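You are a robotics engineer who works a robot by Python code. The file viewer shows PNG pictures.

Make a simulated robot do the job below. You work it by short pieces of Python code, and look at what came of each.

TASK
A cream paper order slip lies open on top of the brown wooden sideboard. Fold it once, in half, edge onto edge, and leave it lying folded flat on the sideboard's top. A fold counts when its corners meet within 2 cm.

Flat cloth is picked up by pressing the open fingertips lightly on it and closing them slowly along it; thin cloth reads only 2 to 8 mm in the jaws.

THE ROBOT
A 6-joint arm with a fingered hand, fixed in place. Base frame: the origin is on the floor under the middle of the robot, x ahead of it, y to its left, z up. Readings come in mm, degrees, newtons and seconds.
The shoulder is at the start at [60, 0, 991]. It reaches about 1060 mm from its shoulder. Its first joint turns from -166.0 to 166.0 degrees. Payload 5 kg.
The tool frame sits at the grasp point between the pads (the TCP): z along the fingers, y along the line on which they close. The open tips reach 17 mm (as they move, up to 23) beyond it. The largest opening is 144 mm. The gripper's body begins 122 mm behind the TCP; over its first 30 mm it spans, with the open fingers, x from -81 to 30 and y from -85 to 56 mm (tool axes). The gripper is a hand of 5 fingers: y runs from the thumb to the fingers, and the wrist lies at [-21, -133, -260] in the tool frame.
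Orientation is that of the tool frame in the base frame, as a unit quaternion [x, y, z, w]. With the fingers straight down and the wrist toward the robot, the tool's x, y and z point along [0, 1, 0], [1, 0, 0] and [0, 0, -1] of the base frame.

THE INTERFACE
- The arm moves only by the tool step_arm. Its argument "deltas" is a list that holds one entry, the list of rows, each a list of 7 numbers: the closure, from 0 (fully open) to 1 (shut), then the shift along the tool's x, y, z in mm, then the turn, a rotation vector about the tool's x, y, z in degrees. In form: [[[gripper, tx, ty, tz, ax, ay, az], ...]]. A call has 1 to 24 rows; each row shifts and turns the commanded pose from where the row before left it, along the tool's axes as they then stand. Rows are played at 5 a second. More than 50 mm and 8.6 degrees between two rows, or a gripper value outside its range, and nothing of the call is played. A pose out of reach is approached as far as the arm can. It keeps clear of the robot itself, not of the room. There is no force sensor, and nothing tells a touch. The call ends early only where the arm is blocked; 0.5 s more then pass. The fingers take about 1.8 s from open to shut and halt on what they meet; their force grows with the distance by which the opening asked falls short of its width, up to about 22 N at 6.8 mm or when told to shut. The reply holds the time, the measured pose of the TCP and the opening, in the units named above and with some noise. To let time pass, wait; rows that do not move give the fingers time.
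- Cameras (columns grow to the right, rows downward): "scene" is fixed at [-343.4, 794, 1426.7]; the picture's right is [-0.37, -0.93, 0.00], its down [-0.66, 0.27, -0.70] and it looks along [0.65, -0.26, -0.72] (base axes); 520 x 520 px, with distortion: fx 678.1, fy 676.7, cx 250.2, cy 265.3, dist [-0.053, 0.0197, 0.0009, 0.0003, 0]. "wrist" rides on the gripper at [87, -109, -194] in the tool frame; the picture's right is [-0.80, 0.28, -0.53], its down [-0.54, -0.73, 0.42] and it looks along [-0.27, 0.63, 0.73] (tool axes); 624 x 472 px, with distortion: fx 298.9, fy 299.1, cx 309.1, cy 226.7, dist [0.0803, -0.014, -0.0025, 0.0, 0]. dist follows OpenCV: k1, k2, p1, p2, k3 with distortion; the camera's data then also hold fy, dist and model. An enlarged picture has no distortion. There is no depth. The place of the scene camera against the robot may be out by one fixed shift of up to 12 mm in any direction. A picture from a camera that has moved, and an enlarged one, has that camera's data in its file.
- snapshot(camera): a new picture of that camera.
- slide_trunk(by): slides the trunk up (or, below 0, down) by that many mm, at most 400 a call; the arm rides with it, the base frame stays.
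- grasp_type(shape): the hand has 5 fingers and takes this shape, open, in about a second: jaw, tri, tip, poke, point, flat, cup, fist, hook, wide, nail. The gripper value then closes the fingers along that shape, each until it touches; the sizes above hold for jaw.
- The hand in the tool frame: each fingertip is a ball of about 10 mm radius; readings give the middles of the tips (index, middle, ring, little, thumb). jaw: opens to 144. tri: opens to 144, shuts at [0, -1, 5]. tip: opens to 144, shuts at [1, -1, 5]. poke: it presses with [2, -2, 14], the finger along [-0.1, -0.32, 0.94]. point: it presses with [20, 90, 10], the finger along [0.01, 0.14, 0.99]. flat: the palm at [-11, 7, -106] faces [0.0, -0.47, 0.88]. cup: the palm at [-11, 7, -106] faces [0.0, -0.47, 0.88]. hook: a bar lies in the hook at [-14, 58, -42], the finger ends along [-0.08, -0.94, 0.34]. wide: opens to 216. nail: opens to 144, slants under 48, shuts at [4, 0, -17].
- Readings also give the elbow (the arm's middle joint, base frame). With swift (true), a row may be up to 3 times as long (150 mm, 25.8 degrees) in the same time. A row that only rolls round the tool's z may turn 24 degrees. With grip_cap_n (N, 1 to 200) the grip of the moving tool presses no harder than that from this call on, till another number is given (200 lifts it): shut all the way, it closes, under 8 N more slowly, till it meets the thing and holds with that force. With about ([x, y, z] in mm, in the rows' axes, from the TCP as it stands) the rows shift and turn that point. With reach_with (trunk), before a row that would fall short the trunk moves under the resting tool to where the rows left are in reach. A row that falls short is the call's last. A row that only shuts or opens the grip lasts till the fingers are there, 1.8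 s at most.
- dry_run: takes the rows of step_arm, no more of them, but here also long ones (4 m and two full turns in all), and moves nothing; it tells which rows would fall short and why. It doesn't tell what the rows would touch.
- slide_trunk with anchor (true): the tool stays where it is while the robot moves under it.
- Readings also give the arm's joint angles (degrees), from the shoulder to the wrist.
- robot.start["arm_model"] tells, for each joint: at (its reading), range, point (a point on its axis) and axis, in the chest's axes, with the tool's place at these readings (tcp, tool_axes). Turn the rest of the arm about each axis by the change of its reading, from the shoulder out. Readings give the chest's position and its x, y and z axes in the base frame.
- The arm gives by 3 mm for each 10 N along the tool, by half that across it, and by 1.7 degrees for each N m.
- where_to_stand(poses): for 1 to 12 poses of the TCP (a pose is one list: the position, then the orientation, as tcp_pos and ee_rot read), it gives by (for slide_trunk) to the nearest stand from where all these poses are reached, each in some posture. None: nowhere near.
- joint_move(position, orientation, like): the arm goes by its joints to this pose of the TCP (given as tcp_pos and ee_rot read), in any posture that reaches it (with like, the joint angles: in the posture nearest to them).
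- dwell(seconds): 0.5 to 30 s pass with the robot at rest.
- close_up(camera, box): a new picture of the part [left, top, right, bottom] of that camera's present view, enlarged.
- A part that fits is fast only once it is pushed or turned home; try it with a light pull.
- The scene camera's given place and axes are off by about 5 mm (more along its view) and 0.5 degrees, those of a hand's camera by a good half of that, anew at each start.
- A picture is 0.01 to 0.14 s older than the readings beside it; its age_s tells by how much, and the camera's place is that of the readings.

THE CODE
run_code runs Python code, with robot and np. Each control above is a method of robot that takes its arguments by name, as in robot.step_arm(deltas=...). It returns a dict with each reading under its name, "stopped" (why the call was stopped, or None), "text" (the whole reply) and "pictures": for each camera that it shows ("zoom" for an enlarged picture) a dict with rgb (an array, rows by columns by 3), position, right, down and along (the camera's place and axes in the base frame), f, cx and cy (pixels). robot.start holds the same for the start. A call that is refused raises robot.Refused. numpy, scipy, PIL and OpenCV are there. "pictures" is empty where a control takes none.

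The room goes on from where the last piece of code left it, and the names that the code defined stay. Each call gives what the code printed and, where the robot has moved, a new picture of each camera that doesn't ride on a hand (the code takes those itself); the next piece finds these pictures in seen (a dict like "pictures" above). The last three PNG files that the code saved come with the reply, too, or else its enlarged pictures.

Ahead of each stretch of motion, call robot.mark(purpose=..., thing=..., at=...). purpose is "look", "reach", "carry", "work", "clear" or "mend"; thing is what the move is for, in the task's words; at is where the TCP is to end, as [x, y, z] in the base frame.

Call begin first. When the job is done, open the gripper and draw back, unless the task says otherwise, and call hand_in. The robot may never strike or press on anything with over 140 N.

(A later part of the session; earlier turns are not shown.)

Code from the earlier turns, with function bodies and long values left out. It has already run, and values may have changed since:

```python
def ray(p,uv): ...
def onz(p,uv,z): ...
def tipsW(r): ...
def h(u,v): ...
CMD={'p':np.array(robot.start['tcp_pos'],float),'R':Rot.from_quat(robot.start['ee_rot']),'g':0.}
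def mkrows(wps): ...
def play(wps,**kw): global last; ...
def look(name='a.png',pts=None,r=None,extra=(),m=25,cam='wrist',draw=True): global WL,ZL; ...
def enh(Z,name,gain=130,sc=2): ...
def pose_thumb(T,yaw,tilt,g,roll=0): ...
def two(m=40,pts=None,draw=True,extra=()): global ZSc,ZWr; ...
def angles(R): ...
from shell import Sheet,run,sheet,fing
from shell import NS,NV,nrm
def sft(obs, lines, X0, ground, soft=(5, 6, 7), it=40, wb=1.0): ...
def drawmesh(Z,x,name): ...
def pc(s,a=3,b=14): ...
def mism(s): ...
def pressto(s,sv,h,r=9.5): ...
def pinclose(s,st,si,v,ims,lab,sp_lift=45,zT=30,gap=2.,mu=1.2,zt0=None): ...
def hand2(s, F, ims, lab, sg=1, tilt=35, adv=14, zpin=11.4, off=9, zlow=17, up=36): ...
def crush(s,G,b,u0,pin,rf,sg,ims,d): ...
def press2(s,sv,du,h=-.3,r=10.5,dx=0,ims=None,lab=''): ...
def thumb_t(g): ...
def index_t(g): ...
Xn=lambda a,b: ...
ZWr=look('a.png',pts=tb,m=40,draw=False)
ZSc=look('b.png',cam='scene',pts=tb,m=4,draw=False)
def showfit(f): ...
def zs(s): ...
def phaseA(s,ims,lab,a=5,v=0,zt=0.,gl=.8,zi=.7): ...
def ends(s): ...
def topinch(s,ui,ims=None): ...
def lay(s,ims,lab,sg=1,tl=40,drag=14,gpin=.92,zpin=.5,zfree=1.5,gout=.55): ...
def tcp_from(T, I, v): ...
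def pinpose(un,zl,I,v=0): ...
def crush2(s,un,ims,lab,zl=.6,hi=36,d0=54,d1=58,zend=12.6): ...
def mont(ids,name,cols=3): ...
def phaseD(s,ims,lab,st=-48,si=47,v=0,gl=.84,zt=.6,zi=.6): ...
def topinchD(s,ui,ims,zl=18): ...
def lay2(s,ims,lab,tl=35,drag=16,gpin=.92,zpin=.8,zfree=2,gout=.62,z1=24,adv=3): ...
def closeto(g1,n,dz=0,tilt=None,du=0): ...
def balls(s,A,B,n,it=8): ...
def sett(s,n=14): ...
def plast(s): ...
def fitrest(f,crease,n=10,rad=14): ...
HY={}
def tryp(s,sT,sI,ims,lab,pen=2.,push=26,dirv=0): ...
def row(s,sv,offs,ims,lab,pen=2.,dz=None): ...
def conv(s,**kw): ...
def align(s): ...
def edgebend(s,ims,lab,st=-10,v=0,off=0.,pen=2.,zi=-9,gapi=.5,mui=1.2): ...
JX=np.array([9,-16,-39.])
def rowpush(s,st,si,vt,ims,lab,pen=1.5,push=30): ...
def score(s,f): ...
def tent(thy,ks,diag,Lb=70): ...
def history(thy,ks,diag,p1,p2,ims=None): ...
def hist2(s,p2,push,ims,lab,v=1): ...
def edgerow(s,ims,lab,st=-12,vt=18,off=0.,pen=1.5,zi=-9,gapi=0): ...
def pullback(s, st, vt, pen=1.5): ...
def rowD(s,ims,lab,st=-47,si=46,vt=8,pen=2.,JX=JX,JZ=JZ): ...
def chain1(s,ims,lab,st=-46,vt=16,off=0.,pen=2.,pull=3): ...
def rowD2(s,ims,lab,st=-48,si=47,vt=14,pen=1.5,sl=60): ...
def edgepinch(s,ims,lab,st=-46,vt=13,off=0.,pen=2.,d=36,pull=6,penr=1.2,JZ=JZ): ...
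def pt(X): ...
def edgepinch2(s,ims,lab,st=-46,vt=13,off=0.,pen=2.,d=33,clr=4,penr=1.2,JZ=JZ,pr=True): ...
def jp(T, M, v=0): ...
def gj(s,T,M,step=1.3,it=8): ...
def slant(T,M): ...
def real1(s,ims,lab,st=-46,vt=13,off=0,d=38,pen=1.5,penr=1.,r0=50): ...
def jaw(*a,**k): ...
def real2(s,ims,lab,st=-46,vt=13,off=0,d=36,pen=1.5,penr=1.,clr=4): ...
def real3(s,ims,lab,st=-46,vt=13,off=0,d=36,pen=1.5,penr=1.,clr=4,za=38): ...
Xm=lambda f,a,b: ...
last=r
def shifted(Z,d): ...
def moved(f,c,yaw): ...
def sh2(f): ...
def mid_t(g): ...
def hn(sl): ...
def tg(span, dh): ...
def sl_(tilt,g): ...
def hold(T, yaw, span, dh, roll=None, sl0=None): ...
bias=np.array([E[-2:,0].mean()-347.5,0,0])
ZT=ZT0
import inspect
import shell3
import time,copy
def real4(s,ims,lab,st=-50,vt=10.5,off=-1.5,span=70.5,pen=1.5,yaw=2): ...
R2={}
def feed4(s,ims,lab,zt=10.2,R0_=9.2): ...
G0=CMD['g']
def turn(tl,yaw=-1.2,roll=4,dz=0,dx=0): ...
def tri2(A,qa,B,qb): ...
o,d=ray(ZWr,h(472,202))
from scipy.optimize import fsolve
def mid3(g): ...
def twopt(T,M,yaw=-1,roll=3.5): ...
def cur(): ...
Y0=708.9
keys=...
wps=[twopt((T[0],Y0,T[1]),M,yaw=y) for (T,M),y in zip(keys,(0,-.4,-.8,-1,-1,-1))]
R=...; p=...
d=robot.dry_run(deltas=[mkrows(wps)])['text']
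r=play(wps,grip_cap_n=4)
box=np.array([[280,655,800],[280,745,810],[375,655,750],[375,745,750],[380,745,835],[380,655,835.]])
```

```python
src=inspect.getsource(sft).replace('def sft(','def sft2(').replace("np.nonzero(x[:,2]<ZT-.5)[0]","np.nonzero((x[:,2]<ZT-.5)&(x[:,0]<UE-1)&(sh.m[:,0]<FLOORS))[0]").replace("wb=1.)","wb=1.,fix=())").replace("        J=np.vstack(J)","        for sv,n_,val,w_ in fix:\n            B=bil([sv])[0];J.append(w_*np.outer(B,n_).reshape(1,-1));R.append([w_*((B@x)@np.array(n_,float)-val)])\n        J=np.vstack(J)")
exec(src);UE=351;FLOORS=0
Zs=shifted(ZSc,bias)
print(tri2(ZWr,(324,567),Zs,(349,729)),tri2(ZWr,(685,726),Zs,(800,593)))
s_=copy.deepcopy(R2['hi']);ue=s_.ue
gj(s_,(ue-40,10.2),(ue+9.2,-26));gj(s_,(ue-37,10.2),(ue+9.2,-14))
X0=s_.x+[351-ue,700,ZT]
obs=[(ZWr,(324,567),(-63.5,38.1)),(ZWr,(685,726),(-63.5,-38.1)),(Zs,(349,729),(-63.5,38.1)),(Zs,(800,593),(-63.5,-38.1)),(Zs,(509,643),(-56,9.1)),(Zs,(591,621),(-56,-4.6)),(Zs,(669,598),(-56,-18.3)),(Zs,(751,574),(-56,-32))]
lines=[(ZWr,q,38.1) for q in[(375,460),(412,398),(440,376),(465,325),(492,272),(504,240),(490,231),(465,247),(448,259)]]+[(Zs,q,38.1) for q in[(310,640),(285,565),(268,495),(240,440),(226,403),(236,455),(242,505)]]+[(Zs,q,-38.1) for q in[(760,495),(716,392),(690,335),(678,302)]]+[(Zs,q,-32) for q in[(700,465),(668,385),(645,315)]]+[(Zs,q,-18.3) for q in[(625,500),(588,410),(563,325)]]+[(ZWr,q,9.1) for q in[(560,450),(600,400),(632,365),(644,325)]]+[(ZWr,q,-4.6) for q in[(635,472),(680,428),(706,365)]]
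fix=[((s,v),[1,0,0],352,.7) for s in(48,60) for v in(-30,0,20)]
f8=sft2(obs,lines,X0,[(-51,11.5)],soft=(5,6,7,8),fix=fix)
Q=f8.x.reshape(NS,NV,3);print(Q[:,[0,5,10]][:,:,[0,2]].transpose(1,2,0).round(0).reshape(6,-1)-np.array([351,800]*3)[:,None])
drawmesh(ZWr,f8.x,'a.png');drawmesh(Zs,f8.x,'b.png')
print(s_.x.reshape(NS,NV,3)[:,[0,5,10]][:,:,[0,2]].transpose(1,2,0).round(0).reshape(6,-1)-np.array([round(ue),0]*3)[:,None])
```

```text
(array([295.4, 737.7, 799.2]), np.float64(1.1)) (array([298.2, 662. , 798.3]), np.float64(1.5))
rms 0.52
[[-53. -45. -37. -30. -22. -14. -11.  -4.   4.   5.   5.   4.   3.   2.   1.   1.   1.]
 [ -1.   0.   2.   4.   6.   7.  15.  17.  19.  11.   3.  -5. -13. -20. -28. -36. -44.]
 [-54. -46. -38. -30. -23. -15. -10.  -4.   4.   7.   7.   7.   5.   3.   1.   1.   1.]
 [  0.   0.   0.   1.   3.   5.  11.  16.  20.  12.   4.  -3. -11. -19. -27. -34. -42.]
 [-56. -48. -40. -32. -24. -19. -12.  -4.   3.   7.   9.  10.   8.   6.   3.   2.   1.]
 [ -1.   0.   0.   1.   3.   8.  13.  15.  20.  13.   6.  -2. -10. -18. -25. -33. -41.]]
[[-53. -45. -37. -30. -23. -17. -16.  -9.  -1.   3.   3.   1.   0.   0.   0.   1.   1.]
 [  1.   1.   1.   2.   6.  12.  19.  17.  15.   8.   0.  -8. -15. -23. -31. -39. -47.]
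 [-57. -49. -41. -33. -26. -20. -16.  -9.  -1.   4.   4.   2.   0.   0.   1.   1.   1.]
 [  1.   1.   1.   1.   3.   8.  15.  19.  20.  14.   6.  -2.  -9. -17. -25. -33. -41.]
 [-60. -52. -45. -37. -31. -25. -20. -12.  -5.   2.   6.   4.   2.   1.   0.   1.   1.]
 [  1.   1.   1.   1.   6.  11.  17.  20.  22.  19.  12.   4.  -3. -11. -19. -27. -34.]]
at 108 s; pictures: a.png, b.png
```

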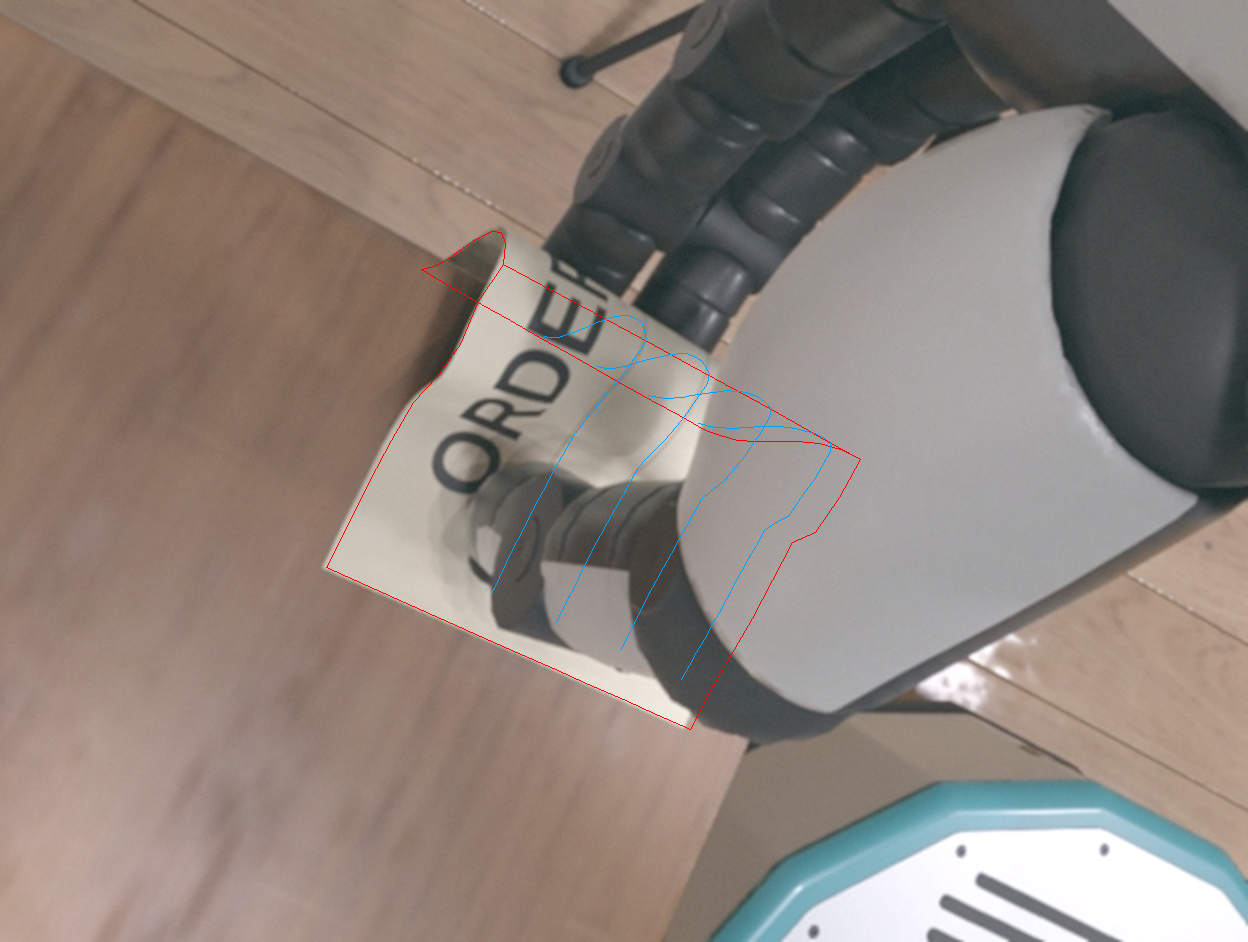

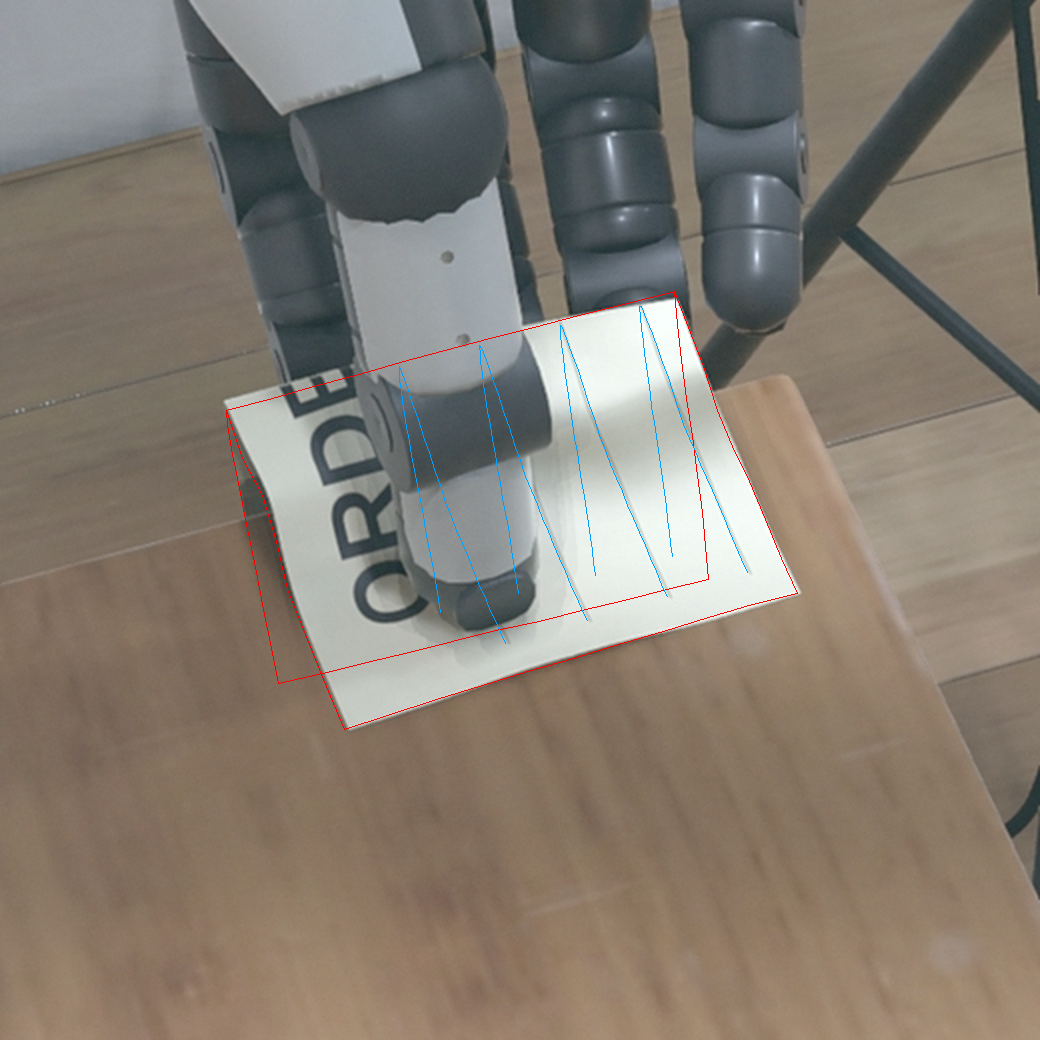

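```python
keys=[((314.2,809.8),(357,790.7)),((316.6,809.8),(357.3,794.3)),((319.3,809.9),(357.8,797.8)),((322.8,810.8),(358.8,801.8)),((326.6,812.5),(360,806)),((330.4,815),(361,810.5)),((333.8,820),(361,817)),((337,826),(361,824)),((340,832),(360.8,831))]
wps=[twopt((T[0],Y0,T[1]),M) for (T,M) in keys]
wps[-1]=(wps[-1][0],wps[-1][1],1.);wps.append(wps[-1])
for p,R,g in wps:print(p.round(1),angles(R),round(g,3))
d=robot.dry_run(deltas=[mkrows(wps)])['text'];print(d)
assert d.startswith('every row')
robot.mark(purpose='work',thing='cream paper order slip',at=[float(x) for x in wps[-1][0]])
r=play(wps,grip_cap_n=4);print(tipsW(r).round(1),r['fingertips'])
box=np.array([[310,655,800],[310,745,800],[375,655,790],[375,745,790],[370,745,870],[370,655,870.],[330,745,870]])
two(m=25,pts=box,draw=False);enh(ZWr,'a.png',170);enh(ZSc,'b.png',170)
```

```text
[338.3 708.2 805.1] [-1.  21.4  3.5] 0.821
[339.4 708.2 807.1] [-1.  18.1  3.5] 0.844
[340.7 708.2 809.1] [-1.  14.5  3.5] 0.866
[342.6 708.3 811.6] [-1.  11.   3.5] 0.889
[344.8 708.3 814.7] [-1.   7.7  3.5] 0.91
[347.  708.3 818.3] [-1.   4.9  3.5] 0.932
[348.4 708.4 824.1] [-1.   2.4  3.5] 0.956
[349.8 708.4 830.6] [-1.   0.5  3.5] 0.979
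[351.1 708.4 837.2] [-1.  -2.   3.5] 1.0
[351.1 708.4 837.2] [-1.  -2.   3.5] 1.0
every row is in reach
fingertips at the last pose, as now bent (base frame): [[379.0, 718.0, 834.0], [380.0, 695.0, 832.0], [375.0, 671.0, 835.0], [377.0, 648.0, 851.0], [327.0, 711.0, 832.0]]
t 110.6 tcp [352.7, 710.8, 836.8] err [ 1.6  2.4 -0.4] [ 0.1  0.3 -0.4] gap 17.7 g 1.0 stopped None
   index [8.5, 17.3, 4.3] thumb [0.3, -13.9, 2.9] | world [370.2 719.4 833.6] [338.9 711.4 833.5]
[[370.2 719.4 833.6]
 [371.6 696.  831. ]
 [367.2 671.  834.4]
 [368.  649.2 850.4]
 [338.9 711.4 833.5]] [[8.5, 17.3, 4.3], [-15.0, 18.9, 5.5], [-39.7, 14.8, 0.3], [-60.4, 16.4, -17.0], [0.3, -13.9, 2.9]]
at 111 s; pictures: scene, a.png, b.png
```

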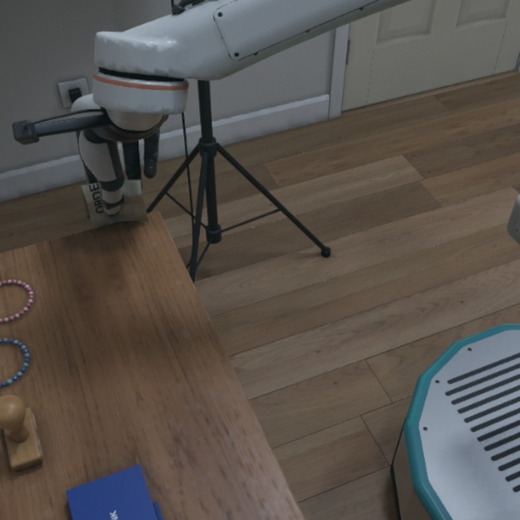

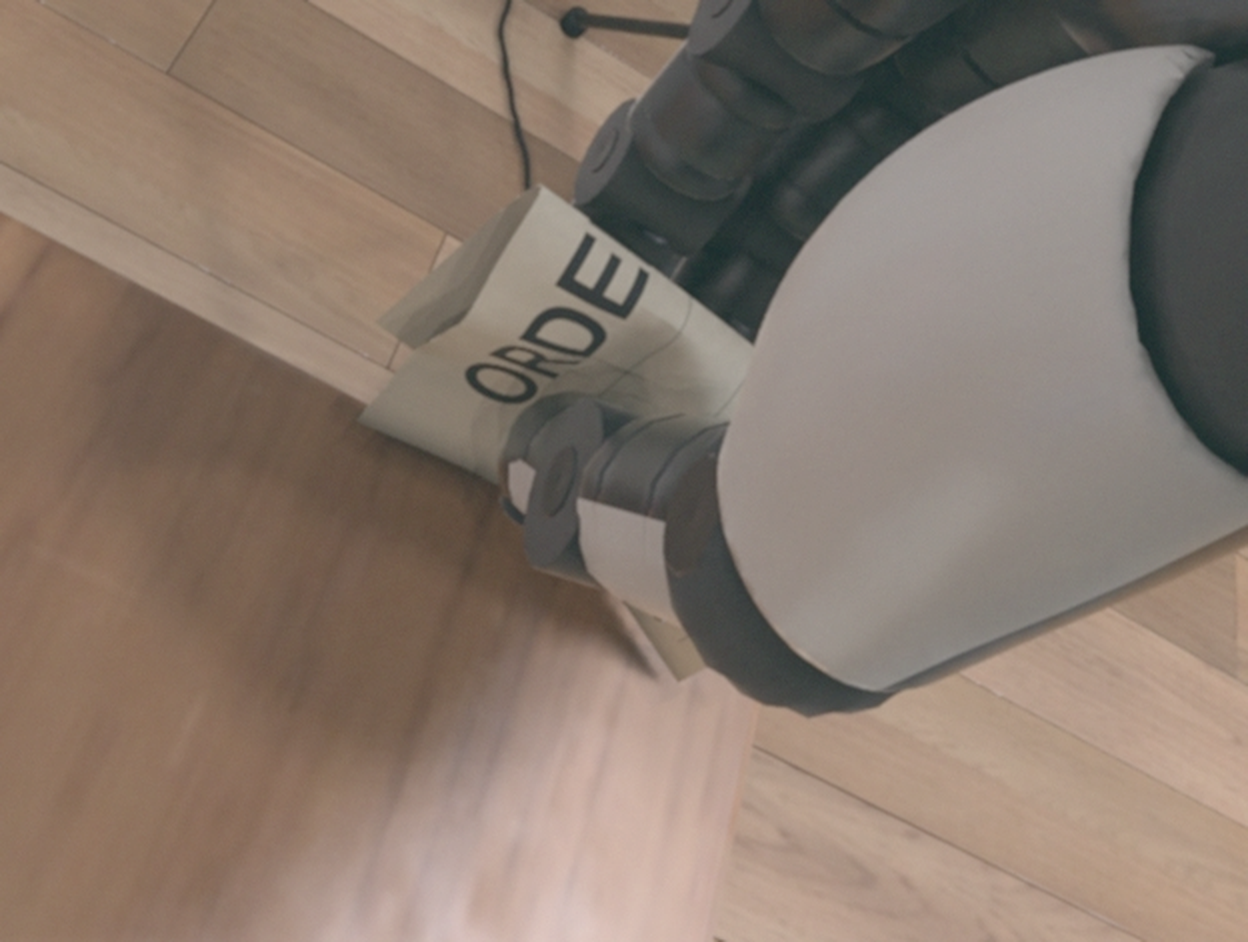

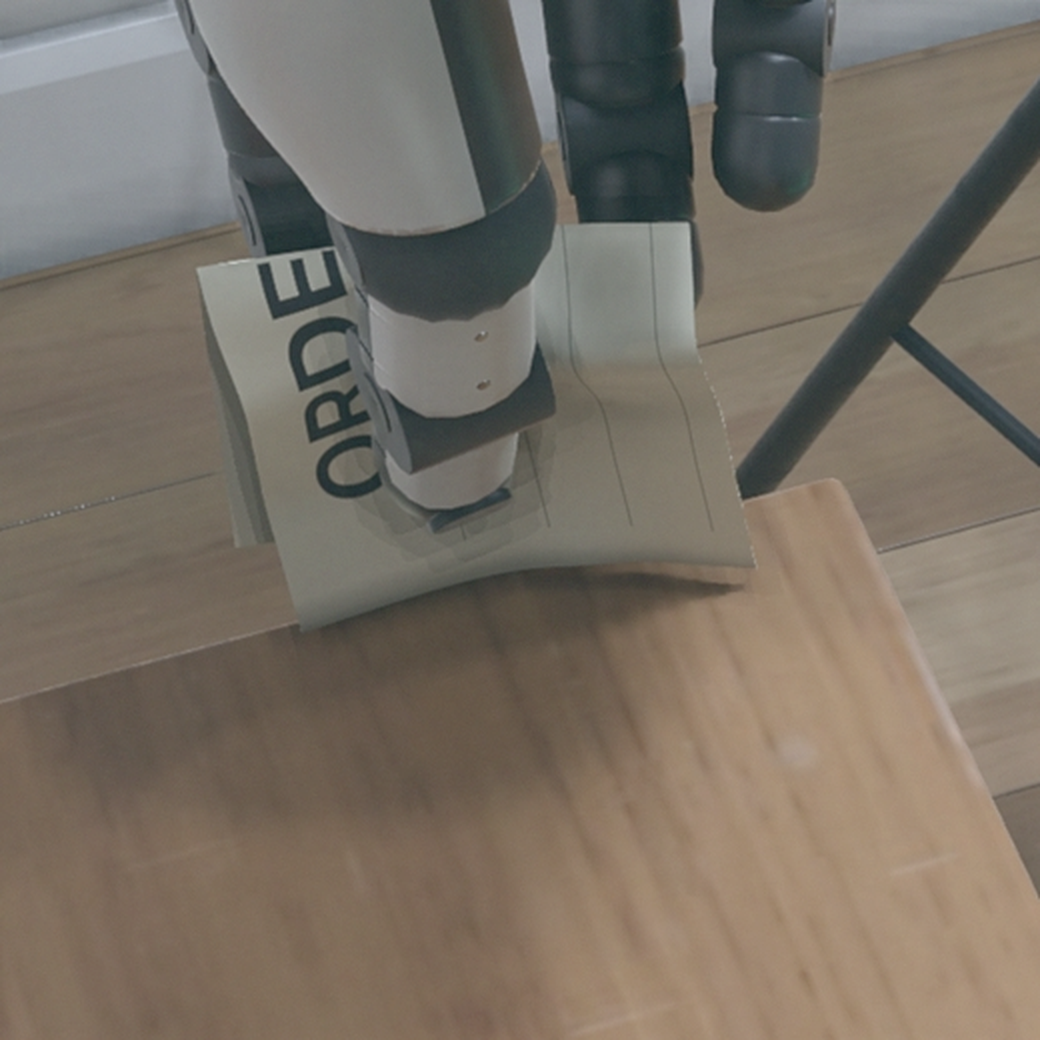

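```python
Zs=shifted(ZSc,bias)
A=tri2(ZWr,(360,420),Zs,(303,630));B=tri2(ZWr,(379,323),Zs,(236,546));C=tri2(ZWr,(541,186),Zs,(197,268));D=tri2(ZWr,(680,681),Zs,(755,567))
print(A,B,C,D,np.linalg.norm(A[0]-C[0]),np.linalg.norm(B[0]-C[0]))
ZW1,ZS1=ZWr,Zs
Z1=look('a.png',cam='scene',pts=np.array([[350,745,800],[350,700,800],[360,745,870],[360,700,870.]]),m=4,draw=False);enh(Z1,'a.png',110)
Z2=look('b.png',cam='wrist',pts=np.array([[340,745,800],[365,745,800],[360,745,870],[360,700,870.],[340,700,810]]),m=8,draw=False);enh(Z2,'b.png',120)
```

```text
(array([347.5, 738.2, 799.6]), np.float64(0.5)) (array([360.7, 744.2, 809.1]), np.float64(0.0)) (array([365.3, 739.8, 861.4]), np.float64(0.7)) (array([330.1, 667.3, 803.1]), np.float64(0.1)) 64.33226251267706 52.68595638308179
at 111 s; pictures: a.png, b.png
```

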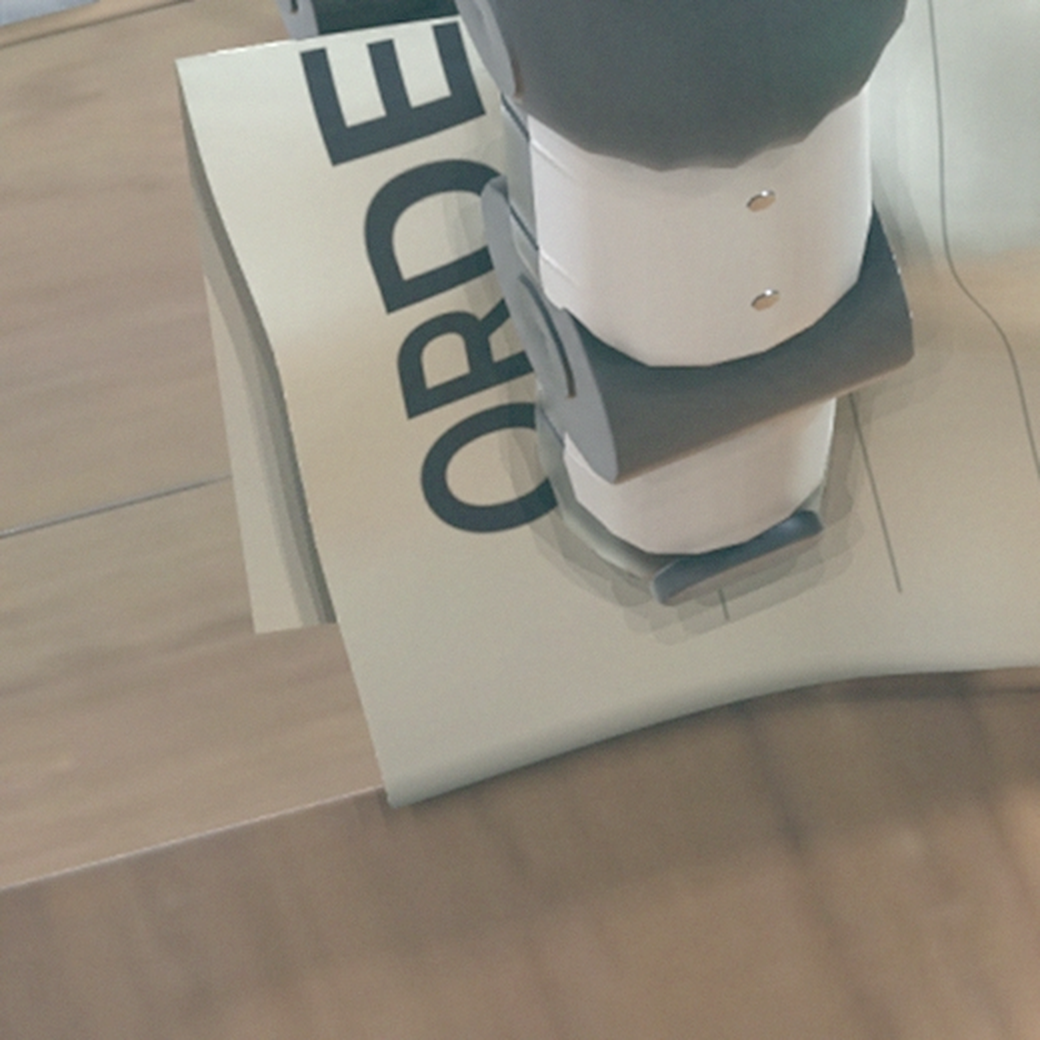

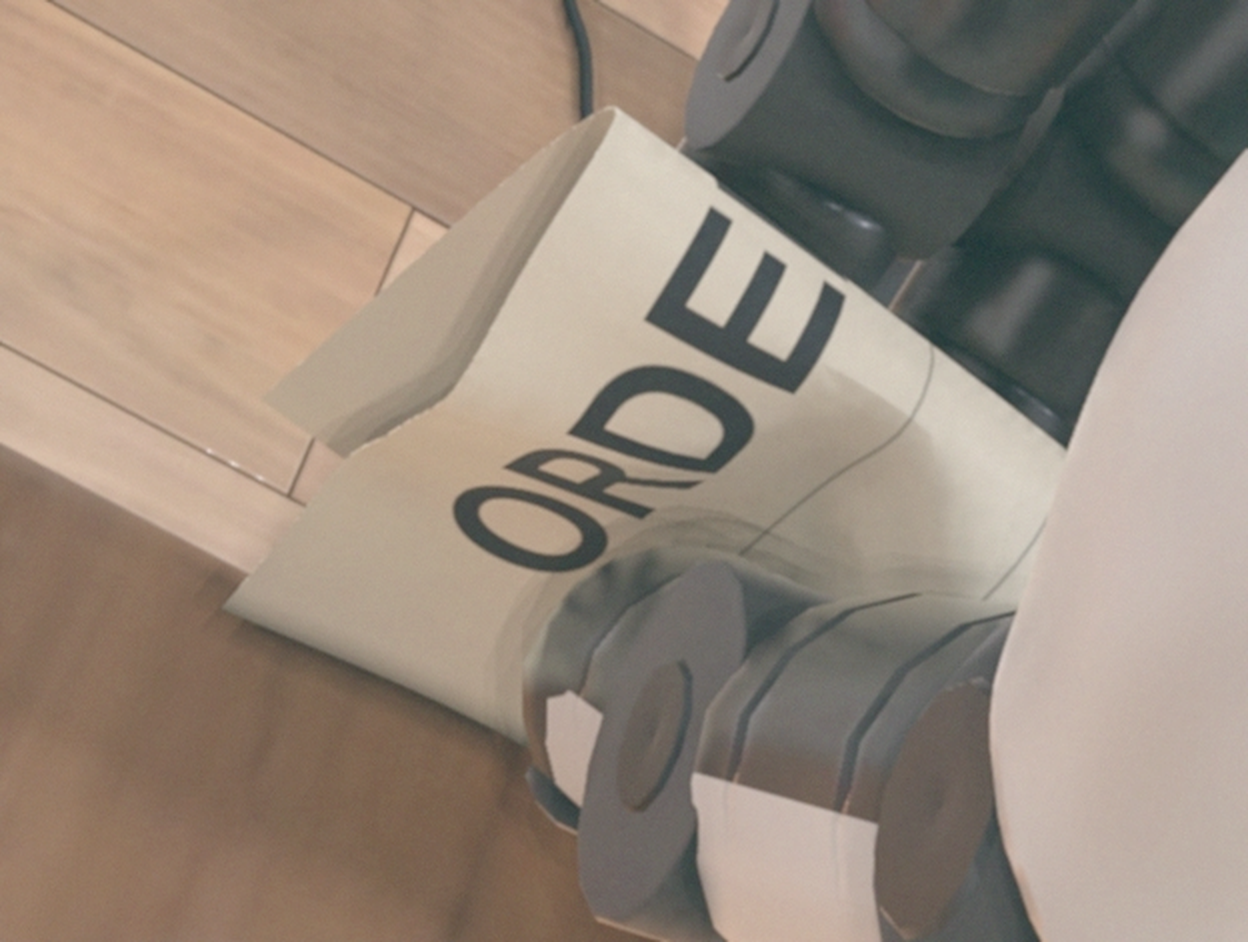

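```python
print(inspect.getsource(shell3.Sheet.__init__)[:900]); print(JX, R2['hi'].t, R2['hi'].g, R2['hi'].mut,R2['hi'].mup,R2['hi'].muf)
def tonow(k,off,**kw):
    ims_=[];s=conv(HY[k],**kw)
    import io,contextlib
    with contextlib.redirect_stdout(io.StringIO()):real4(s,ims_,k,off=off,yaw=-1,span=73,st=-50)
    ue=s.ue;T=s.TM[0].copy()
    for ut,zm in((T[0]-ue,-26),(-37,-14),(-31,-3)):gj(s,(ue+ut,10.2),(ue+9.2,zm))
    gj(s,(ue-21,15),(ue+12,10));gj(s,(ue-13.5,33.4),(ue+18,32));return s
ims=[];N0={}
for k,off in(('hi',3),('e',3),('hi',5),('e',5)):
    s=N0[k,off]=tonow(k,off);ims.append(s.draw('%s %d'%(k,off)));print(k,off);pc(s,3,13);X=s.x.reshape(NS,NV,3)-[s.ue-352.5,0,-ZT]
    print('-s far',X[0,10].round(),'-s near',X[0,0].round(),'+s far',X[-1,10].round(),'crest',X[9,10].round())
sheet(ims,'a.png',4)
```

```text
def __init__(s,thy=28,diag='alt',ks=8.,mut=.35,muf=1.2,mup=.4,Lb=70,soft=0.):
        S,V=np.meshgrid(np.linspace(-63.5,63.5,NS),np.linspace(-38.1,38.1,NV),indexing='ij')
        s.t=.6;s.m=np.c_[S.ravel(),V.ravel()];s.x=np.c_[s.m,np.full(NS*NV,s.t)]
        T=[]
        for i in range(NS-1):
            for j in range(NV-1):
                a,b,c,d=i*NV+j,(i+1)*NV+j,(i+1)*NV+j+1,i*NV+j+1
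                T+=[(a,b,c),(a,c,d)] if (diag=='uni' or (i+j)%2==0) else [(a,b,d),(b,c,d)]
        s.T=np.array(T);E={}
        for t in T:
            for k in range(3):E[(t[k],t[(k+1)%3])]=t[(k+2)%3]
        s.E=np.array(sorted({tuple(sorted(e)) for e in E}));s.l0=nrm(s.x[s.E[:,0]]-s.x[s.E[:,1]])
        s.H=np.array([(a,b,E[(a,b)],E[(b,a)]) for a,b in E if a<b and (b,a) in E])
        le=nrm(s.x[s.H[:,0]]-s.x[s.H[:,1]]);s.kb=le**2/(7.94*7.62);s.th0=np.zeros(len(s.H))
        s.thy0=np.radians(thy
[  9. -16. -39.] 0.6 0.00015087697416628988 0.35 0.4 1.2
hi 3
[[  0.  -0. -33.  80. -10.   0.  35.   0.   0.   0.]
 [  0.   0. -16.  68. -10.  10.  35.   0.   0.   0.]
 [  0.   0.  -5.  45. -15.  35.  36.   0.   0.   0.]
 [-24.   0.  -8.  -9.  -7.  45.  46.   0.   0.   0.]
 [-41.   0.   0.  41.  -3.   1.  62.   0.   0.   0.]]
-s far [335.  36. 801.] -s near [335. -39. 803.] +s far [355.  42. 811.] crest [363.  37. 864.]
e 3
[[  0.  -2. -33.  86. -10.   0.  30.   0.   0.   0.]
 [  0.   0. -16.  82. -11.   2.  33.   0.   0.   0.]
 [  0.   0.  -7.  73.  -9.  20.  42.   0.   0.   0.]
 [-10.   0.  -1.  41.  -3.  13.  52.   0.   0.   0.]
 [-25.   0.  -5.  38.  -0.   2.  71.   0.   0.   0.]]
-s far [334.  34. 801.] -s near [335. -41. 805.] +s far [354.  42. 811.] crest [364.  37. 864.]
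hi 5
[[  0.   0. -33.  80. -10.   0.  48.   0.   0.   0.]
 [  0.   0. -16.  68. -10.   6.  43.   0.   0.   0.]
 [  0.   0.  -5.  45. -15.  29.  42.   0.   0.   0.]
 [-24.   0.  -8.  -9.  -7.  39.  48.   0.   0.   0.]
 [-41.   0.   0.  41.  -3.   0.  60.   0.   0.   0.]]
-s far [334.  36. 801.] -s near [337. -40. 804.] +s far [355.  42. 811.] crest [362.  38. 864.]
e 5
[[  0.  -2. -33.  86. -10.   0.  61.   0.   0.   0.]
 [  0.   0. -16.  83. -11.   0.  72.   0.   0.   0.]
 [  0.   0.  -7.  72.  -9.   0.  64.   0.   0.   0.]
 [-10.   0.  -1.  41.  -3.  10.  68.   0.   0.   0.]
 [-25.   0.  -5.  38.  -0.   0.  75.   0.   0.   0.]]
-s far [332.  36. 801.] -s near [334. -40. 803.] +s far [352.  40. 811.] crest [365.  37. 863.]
at 111 s; pictures: a.png
```

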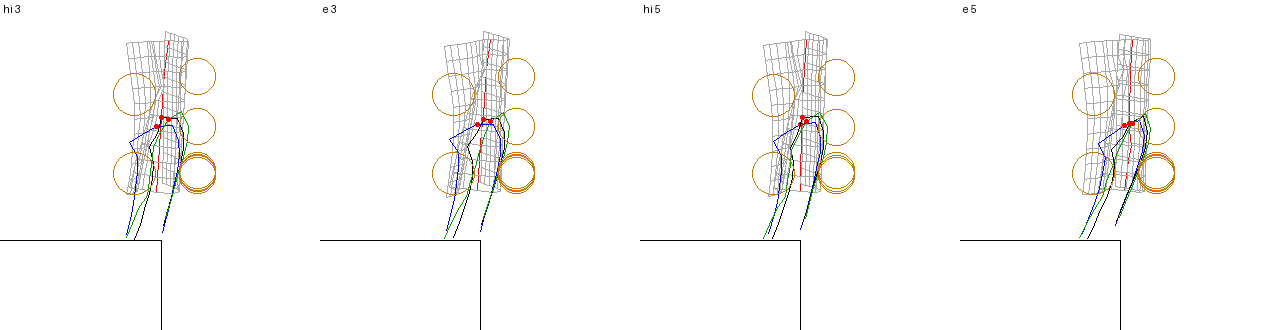

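```python
Z1s=shifted(Z1,bias)
s=N0['e',5];X0=s.x-[s.ue-352.5,-702,-ZT]
obs=[(Z2,(264,402),(63.5,38.1)),(Z2,(223,608),(-63.5,38.1)),(Z1s,(256,633),(63.5,38.1)),(Z1s,(390,806),(-63.5,38.1)),(ZW1,(680,681),(-63.5,-38.1)),(ZS1,(755,567),(-63.5,-38.1)),(Z2,(612,106),(7.9,38.1)),(Z1s,(176,58),(7.9,38.1)),(ZS1,(690,221),(7.9,-38.1)),(ZS1,(651,222),(7.9,-32)),(ZS1,(564,224),(7.9,-18.3)),(Z2,(931,343),(7.9,9.1)),
 (ZS1,(465,538),(-56,9.1)),(ZS1,(550,526),(-56,-4.6)),(ZS1,(633,526),(-56,-18.3)),(ZS1,(712,531),(-56,-32))]
lines=[(Z2,q,38.1) for q in[(330,340),(400,274),(470,208),(530,157),(570,180),(520,265),(480,340),(445,398),(400,425),(350,455),(300,512)]]+[(Z1s,q,38.1) for q in[(235,245),(270,335),(285,405),(305,490),(335,610),(365,715),(228,470)]]+[(ZS1,q,-38.1) for q in[(692,290),(697,350),(715,392),(733,460),(745,520)]]+[(ZS1,q,-32) for q in[(653,290),(659,355),(683,397),(700,470)]]+[(ZS1,q,-18.3) for q in[(568,300),(573,365),(603,402),(620,470)]]+[(Z2,q,9.1) for q in[(925,390),(895,437),(830,478),(780,520),(743,553)]]
tp=tipsW(last)
fix=[((39,v),[1,0,0],tp[k,0]-10,.5) for v,k in((17,0),(-6,1),(-30,2))]+[((-30,9.5),[1,0,0],tp[4,0]+11.5,.7)]
FLOORS=-100
f9=sft2(obs,lines,X0,[],soft=(4,5,6,9),fix=fix,wb=.5)
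Q=f9.x.reshape(NS,NV,3);print(Q[:,[0,5,10]][:,:,[0,2]].transpose(1,2,0).round(0).reshape(6,-1)-np.array([351,800]*3)[:,None]);print(Q[[0,9,16]][:,[0,10],1].round())
pc(f9,1,16)
drawmesh(Z2,f9.x,'a.png');drawmesh(ZS1,f9.x,'b.png')
```

```text
rms 0.26
[[-21. -20. -19. -18. -17. -19. -19. -12.  -5.   3.   6.   6.   6.   5.   4.   3.   2.]
 [  3.  11.  19.  26.  34.  42.  50.  53.  55.  56.  49.  41.  33.  25.  17.   9.   2.]
 [ -3.  -2.  -2.  -2.  -2.  -3.  -6.  -3.   2.  10.  11.  12.  11.  10.   9.   7.   6.]
 [  0.   8.  16.  23.  31.  39.  46.  53.  59.  60.  52.  44.  36.  29.  21.  13.   5.]
 [ -3.   0.   2.   2.   0.  -2.  -2.   2.   7.  14.  18.  18.  17.  15.  13.  11.  10.]
 [ -1.   6.  14.  21.  29.  37.  45.  52.  58.  62.  55.  47.  39.  32.  24.  16.   9.]]
[[667. 738.]
 [664. 740.]
 [669. 745.]]
[[  5.  -2.   2. -17.   9.  79.   5.  11.  75.  11.   9.   1.  -1.  -0.   0.]
 [  0.  -2.  -1. -18. -13.  90.   6.   5.  99.   6.   5.   2.   5.  -1.  -1.]
 [ -6.  -2.  -7.   1. -28.  53.   2.  31.  80.   6.  14.  -1.   1.  -1.   1.]
 [ -4.  -2. -14.   4.   2.  44.   0.  83.  80.  12.  14.   0.  -4.   3.   2.]
 [-13. -12.  -9.   7.  14.   3.   3.  37.  92.  16.  16.   3.   1.  -0.  -0.]]
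at 111 s; pictures: a.png, b.png
```

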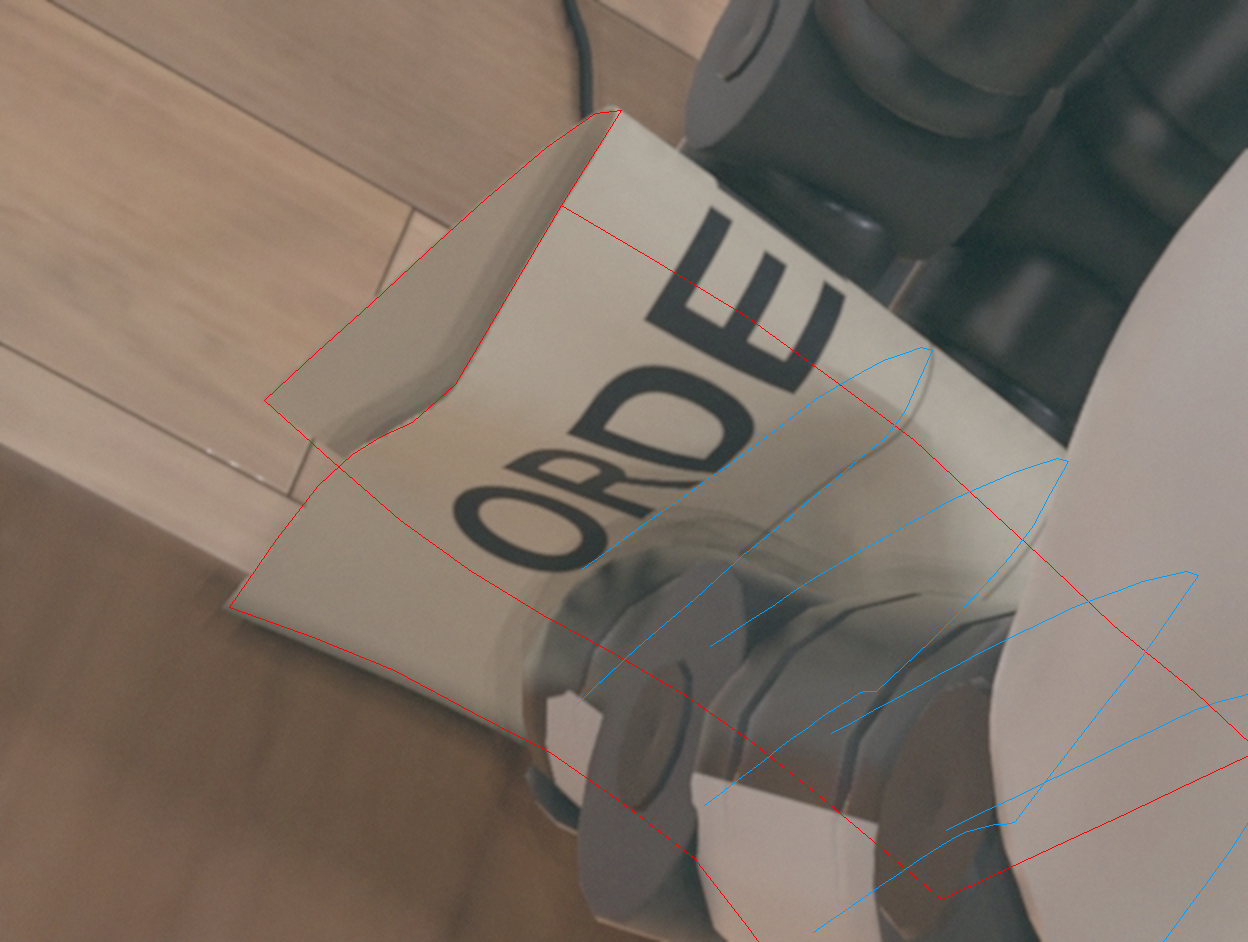

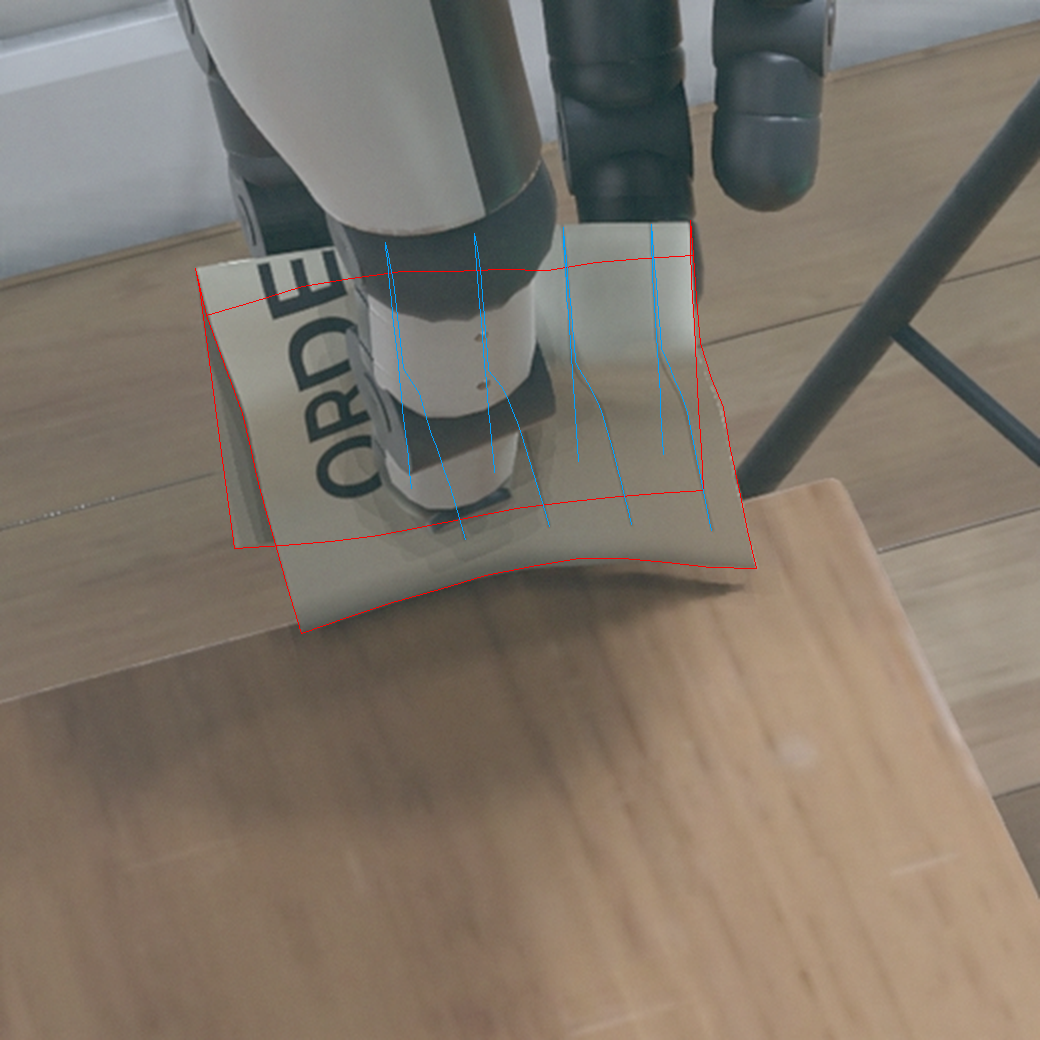

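```python
def EN(s):
    X=s.x.reshape(NS,NV,3);return (X[0,[0,5,10],0]-X[-1,[0,5,10],0]).round(1)
def pol(M,sp,a):return (M[0]-sp*np.cos(np.radians(a)),M[1]+sp*np.sin(np.radians(a))),M
def lay3(s,ims,lab,sp=21.5,a=35,drag=16,zl=11,pin=(-33,10.8),zrow=12):
    T,M=s.TM.copy();c=(T+M)/2
    gj(s,c+[-sp/2,1],c+[sp/2,-1]);ims.append(s.draw(lab+' shut'));print(lab,'shut');pc(s,5,12)
    gj(s,s.TM[0]+[0,8],s.TM[1]+[0,8],step=3);s.ue=1e4;u=s.TM[1,0]
    gj(s,*pol((u,36),sp,a*.5));gj(s,*pol((u,28),sp,a));gj(s,*pol((u+drag,zl),sp,a));ims.append(s.draw('laid'));u+=drag
    gj(s,(u+pin[0],pin[1]),(u,zrow));ims.append(s.draw('pin'));print('pin',EN(s),'tab',(s.TM[0,0]-s.x.reshape(NS,NV,3)[[0,-1],7,0]).round(1))
    T=s.TM[0].copy();gj(s,T+[-1,0],(T[0]+72,zrow+2));ims.append(s.draw('fallen'));print('fallen',EN(s),'fold',(s.x.reshape(NS,NV,3)[:,[0,5,10],0].max(0)-T[0]).round(),'h',s.x.reshape(NS,NV,3)[:,[0,5,10],2].max(0).round())
    return s
ims=[];L3={};t0=time.time()
for k,sp in((('e',3),21.5),(('hi',5),21.5),(('e',3),30)):
    L3[k,sp]=lay3(copy.deepcopy(N0[k]),ims,str(k)+str(sp),sp=sp,pin=(-33 if sp<25 else -38,10.8))
print(time.time()-t0);sheet(ims,'a.png',4)
```

```text
('e', 3)21.5 shut
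[[-33.  86. -10.   0.  36.   0.   0.]
 [-16.  82. -11.   8.  43.   0.   0.]
 [ -7.  73.  -9.  26.  53.   0.   0.]
 [ -1.  41.  -3.  20.  65.   0.   0.]
 [ -5.  38.  -0.  10.  86.   0.   0.]]
pin [-13.3 -17.6 -22.5] tab [16.4 -3.1]
fallen [-13.4 -17.9 -23.1] fold [41. 46. 51.] h [21. 20. 20.]
('hi', 5)21.5 shut
[[-33.  80. -10.   0.  48.   0.   0.]
 [-16.  68. -10.  12.  44.   0.   0.]
 [ -5.  45. -15.  37.  50.   0.   0.]
 [ -8.  -9.  -7.  48.  60.   0.   0.]
 [  0.  41.  -3.   5.  78.   0.   0.]]
pin [-15.8 -18.2 -21.4] tab [16.  -3.3]
fallen [-15.8 -18.7 -22.2] fold [43. 47. 50.] h [21. 22. 21.]
('e', 3)30 shut
[[-33.  86. -10.   0.  30.   0.   0.]
 [-16.  82. -11.   4.  33.   0.   0.]
 [ -7.  73.  -9.  22.  42.   0.   0.]
 [ -1.  41.  -3.  16.  52.   0.   0.]
 [ -5.  38.  -0.   5.  71.   0.   0.]]
pin [-16.7 -20.9 -25.7] tab [16.6 -6.2]
fallen [-17.1 -21.9 -27. ] fold [43. 47. 51.] h [24. 24. 22.]
30.088742971420288
at 111 s; pictures: a.png
```

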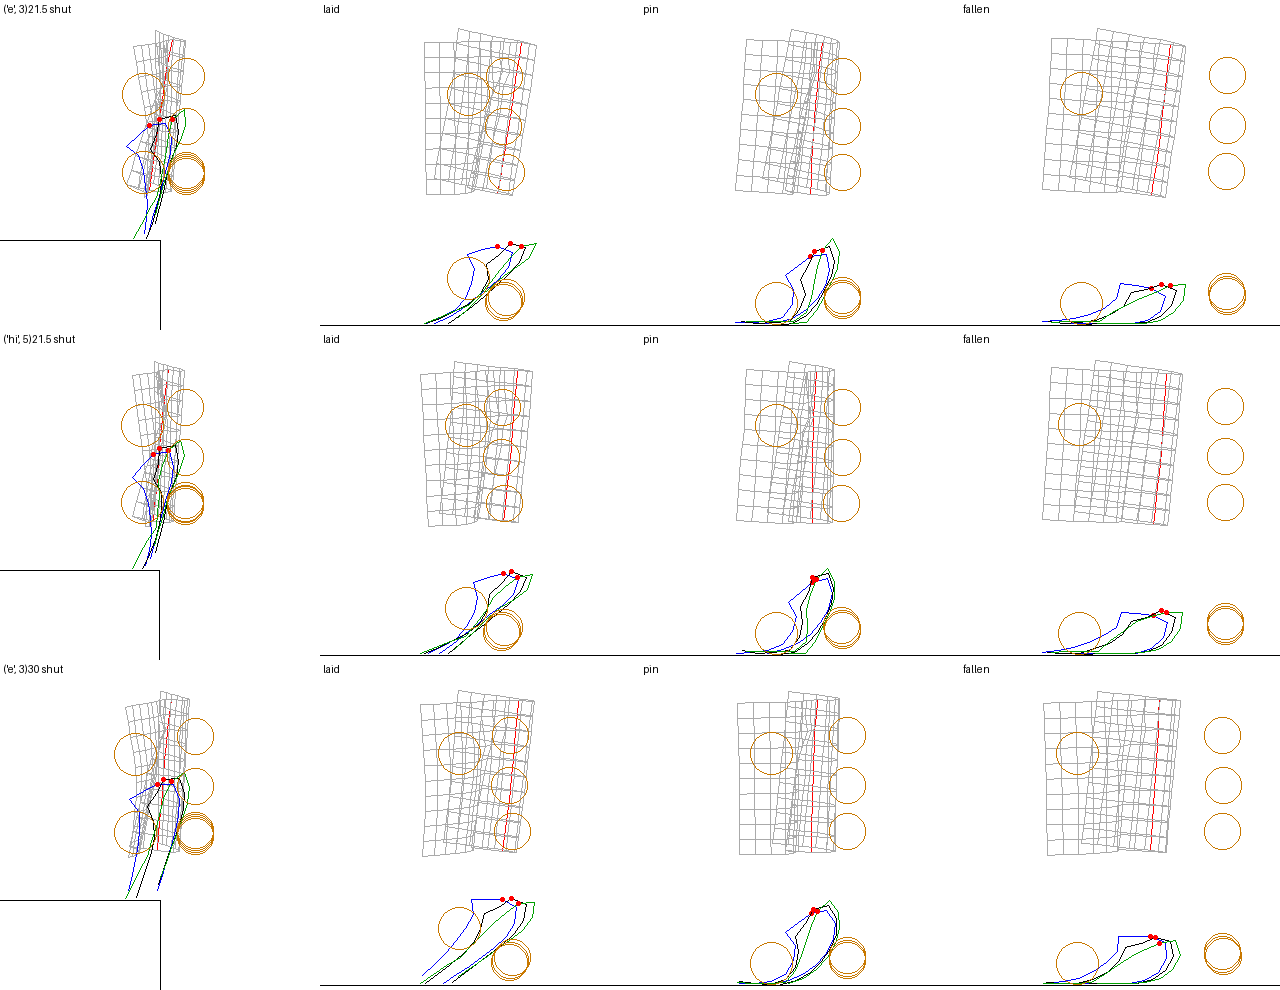

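```python
def polT(T,sp,a):return T,(T[0]+sp*np.cos(np.radians(a)),T[1]+sp*np.sin(np.radians(a)))
def lay4(s,ims,lab,sp=21.5,a=35,drag=16,zl=13,pin=(28,9.3),zth=14):
    T,M=s.TM.copy();c=(T+M)/2
    gj(s,c+[-sp/2,1],c+[sp/2,-1])
    gj(s,s.TM[0]+[0,8],s.TM[1]+[0,8],step=3);s.ue=1e4;u=s.TM[0,0]
    gj(s,*polT((u,40),sp,a*.6));gj(s,*polT((u,30),sp,a));ims.append(s.draw(lab+' tilted'));gj(s,*polT((u-drag,zl),sp,a));ims.append(s.draw('laid'));u-=drag
    gj(s,(u,zth),(u+pin[0],pin[1]));ims.append(s.draw('pin'));print(lab,'pin',EN(s),'tab',(s.x.reshape(NS,NV,3)[[0,-1],7,0]-s.TM[1,0]).round(1))
    M=s.TM[1].copy();gj(s,(M[0]-72,zth+2),M+[1,0]);ims.append(s.draw('fallen'));print('fallen',EN(s),'fold',(s.x.reshape(NS,NV,3)[:,[0,5,10],0].min(0)-M[0]).round(),'h',s.x.reshape(NS,NV,3)[:,[0,5,10],2].max(0).round())
    return s
ims=[];L4={};t0=time.time()
for k,sp,pn in((('e',3),21.5,24),(('hi',5),21.5,28),(('e',3),30,33)):
    L4[k,sp]=lay4(copy.deepcopy(N0[k]),ims,str(k)+str(sp),sp=sp,pin=(pn,8.5))
print(time.time()-t0);sheet(ims,'a.png',4)
```

```text
('e', 3)21.5 pin [-0.9  4.9 10.1] tab [12.9  5.9]
fallen [-1.   4.4  9.1] fold [-42. -44. -45.] h [21. 23. 26.]
('hi', 5)21.5 pin [-2.6  2.3  6.5] tab [10.2  6.2]
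fallen [-3.   1.7  5.6] fold [-47. -48. -47.] h [21. 23. 24.]
('e', 3)30 pin [-4.1  2.   7.6] tab [8.7 4.5]
fallen [-4.1  1.5  6.4] fold [-50. -51. -49.] h [20. 20. 19.]
34.00782036781311
at 111 s; pictures: a.png
```

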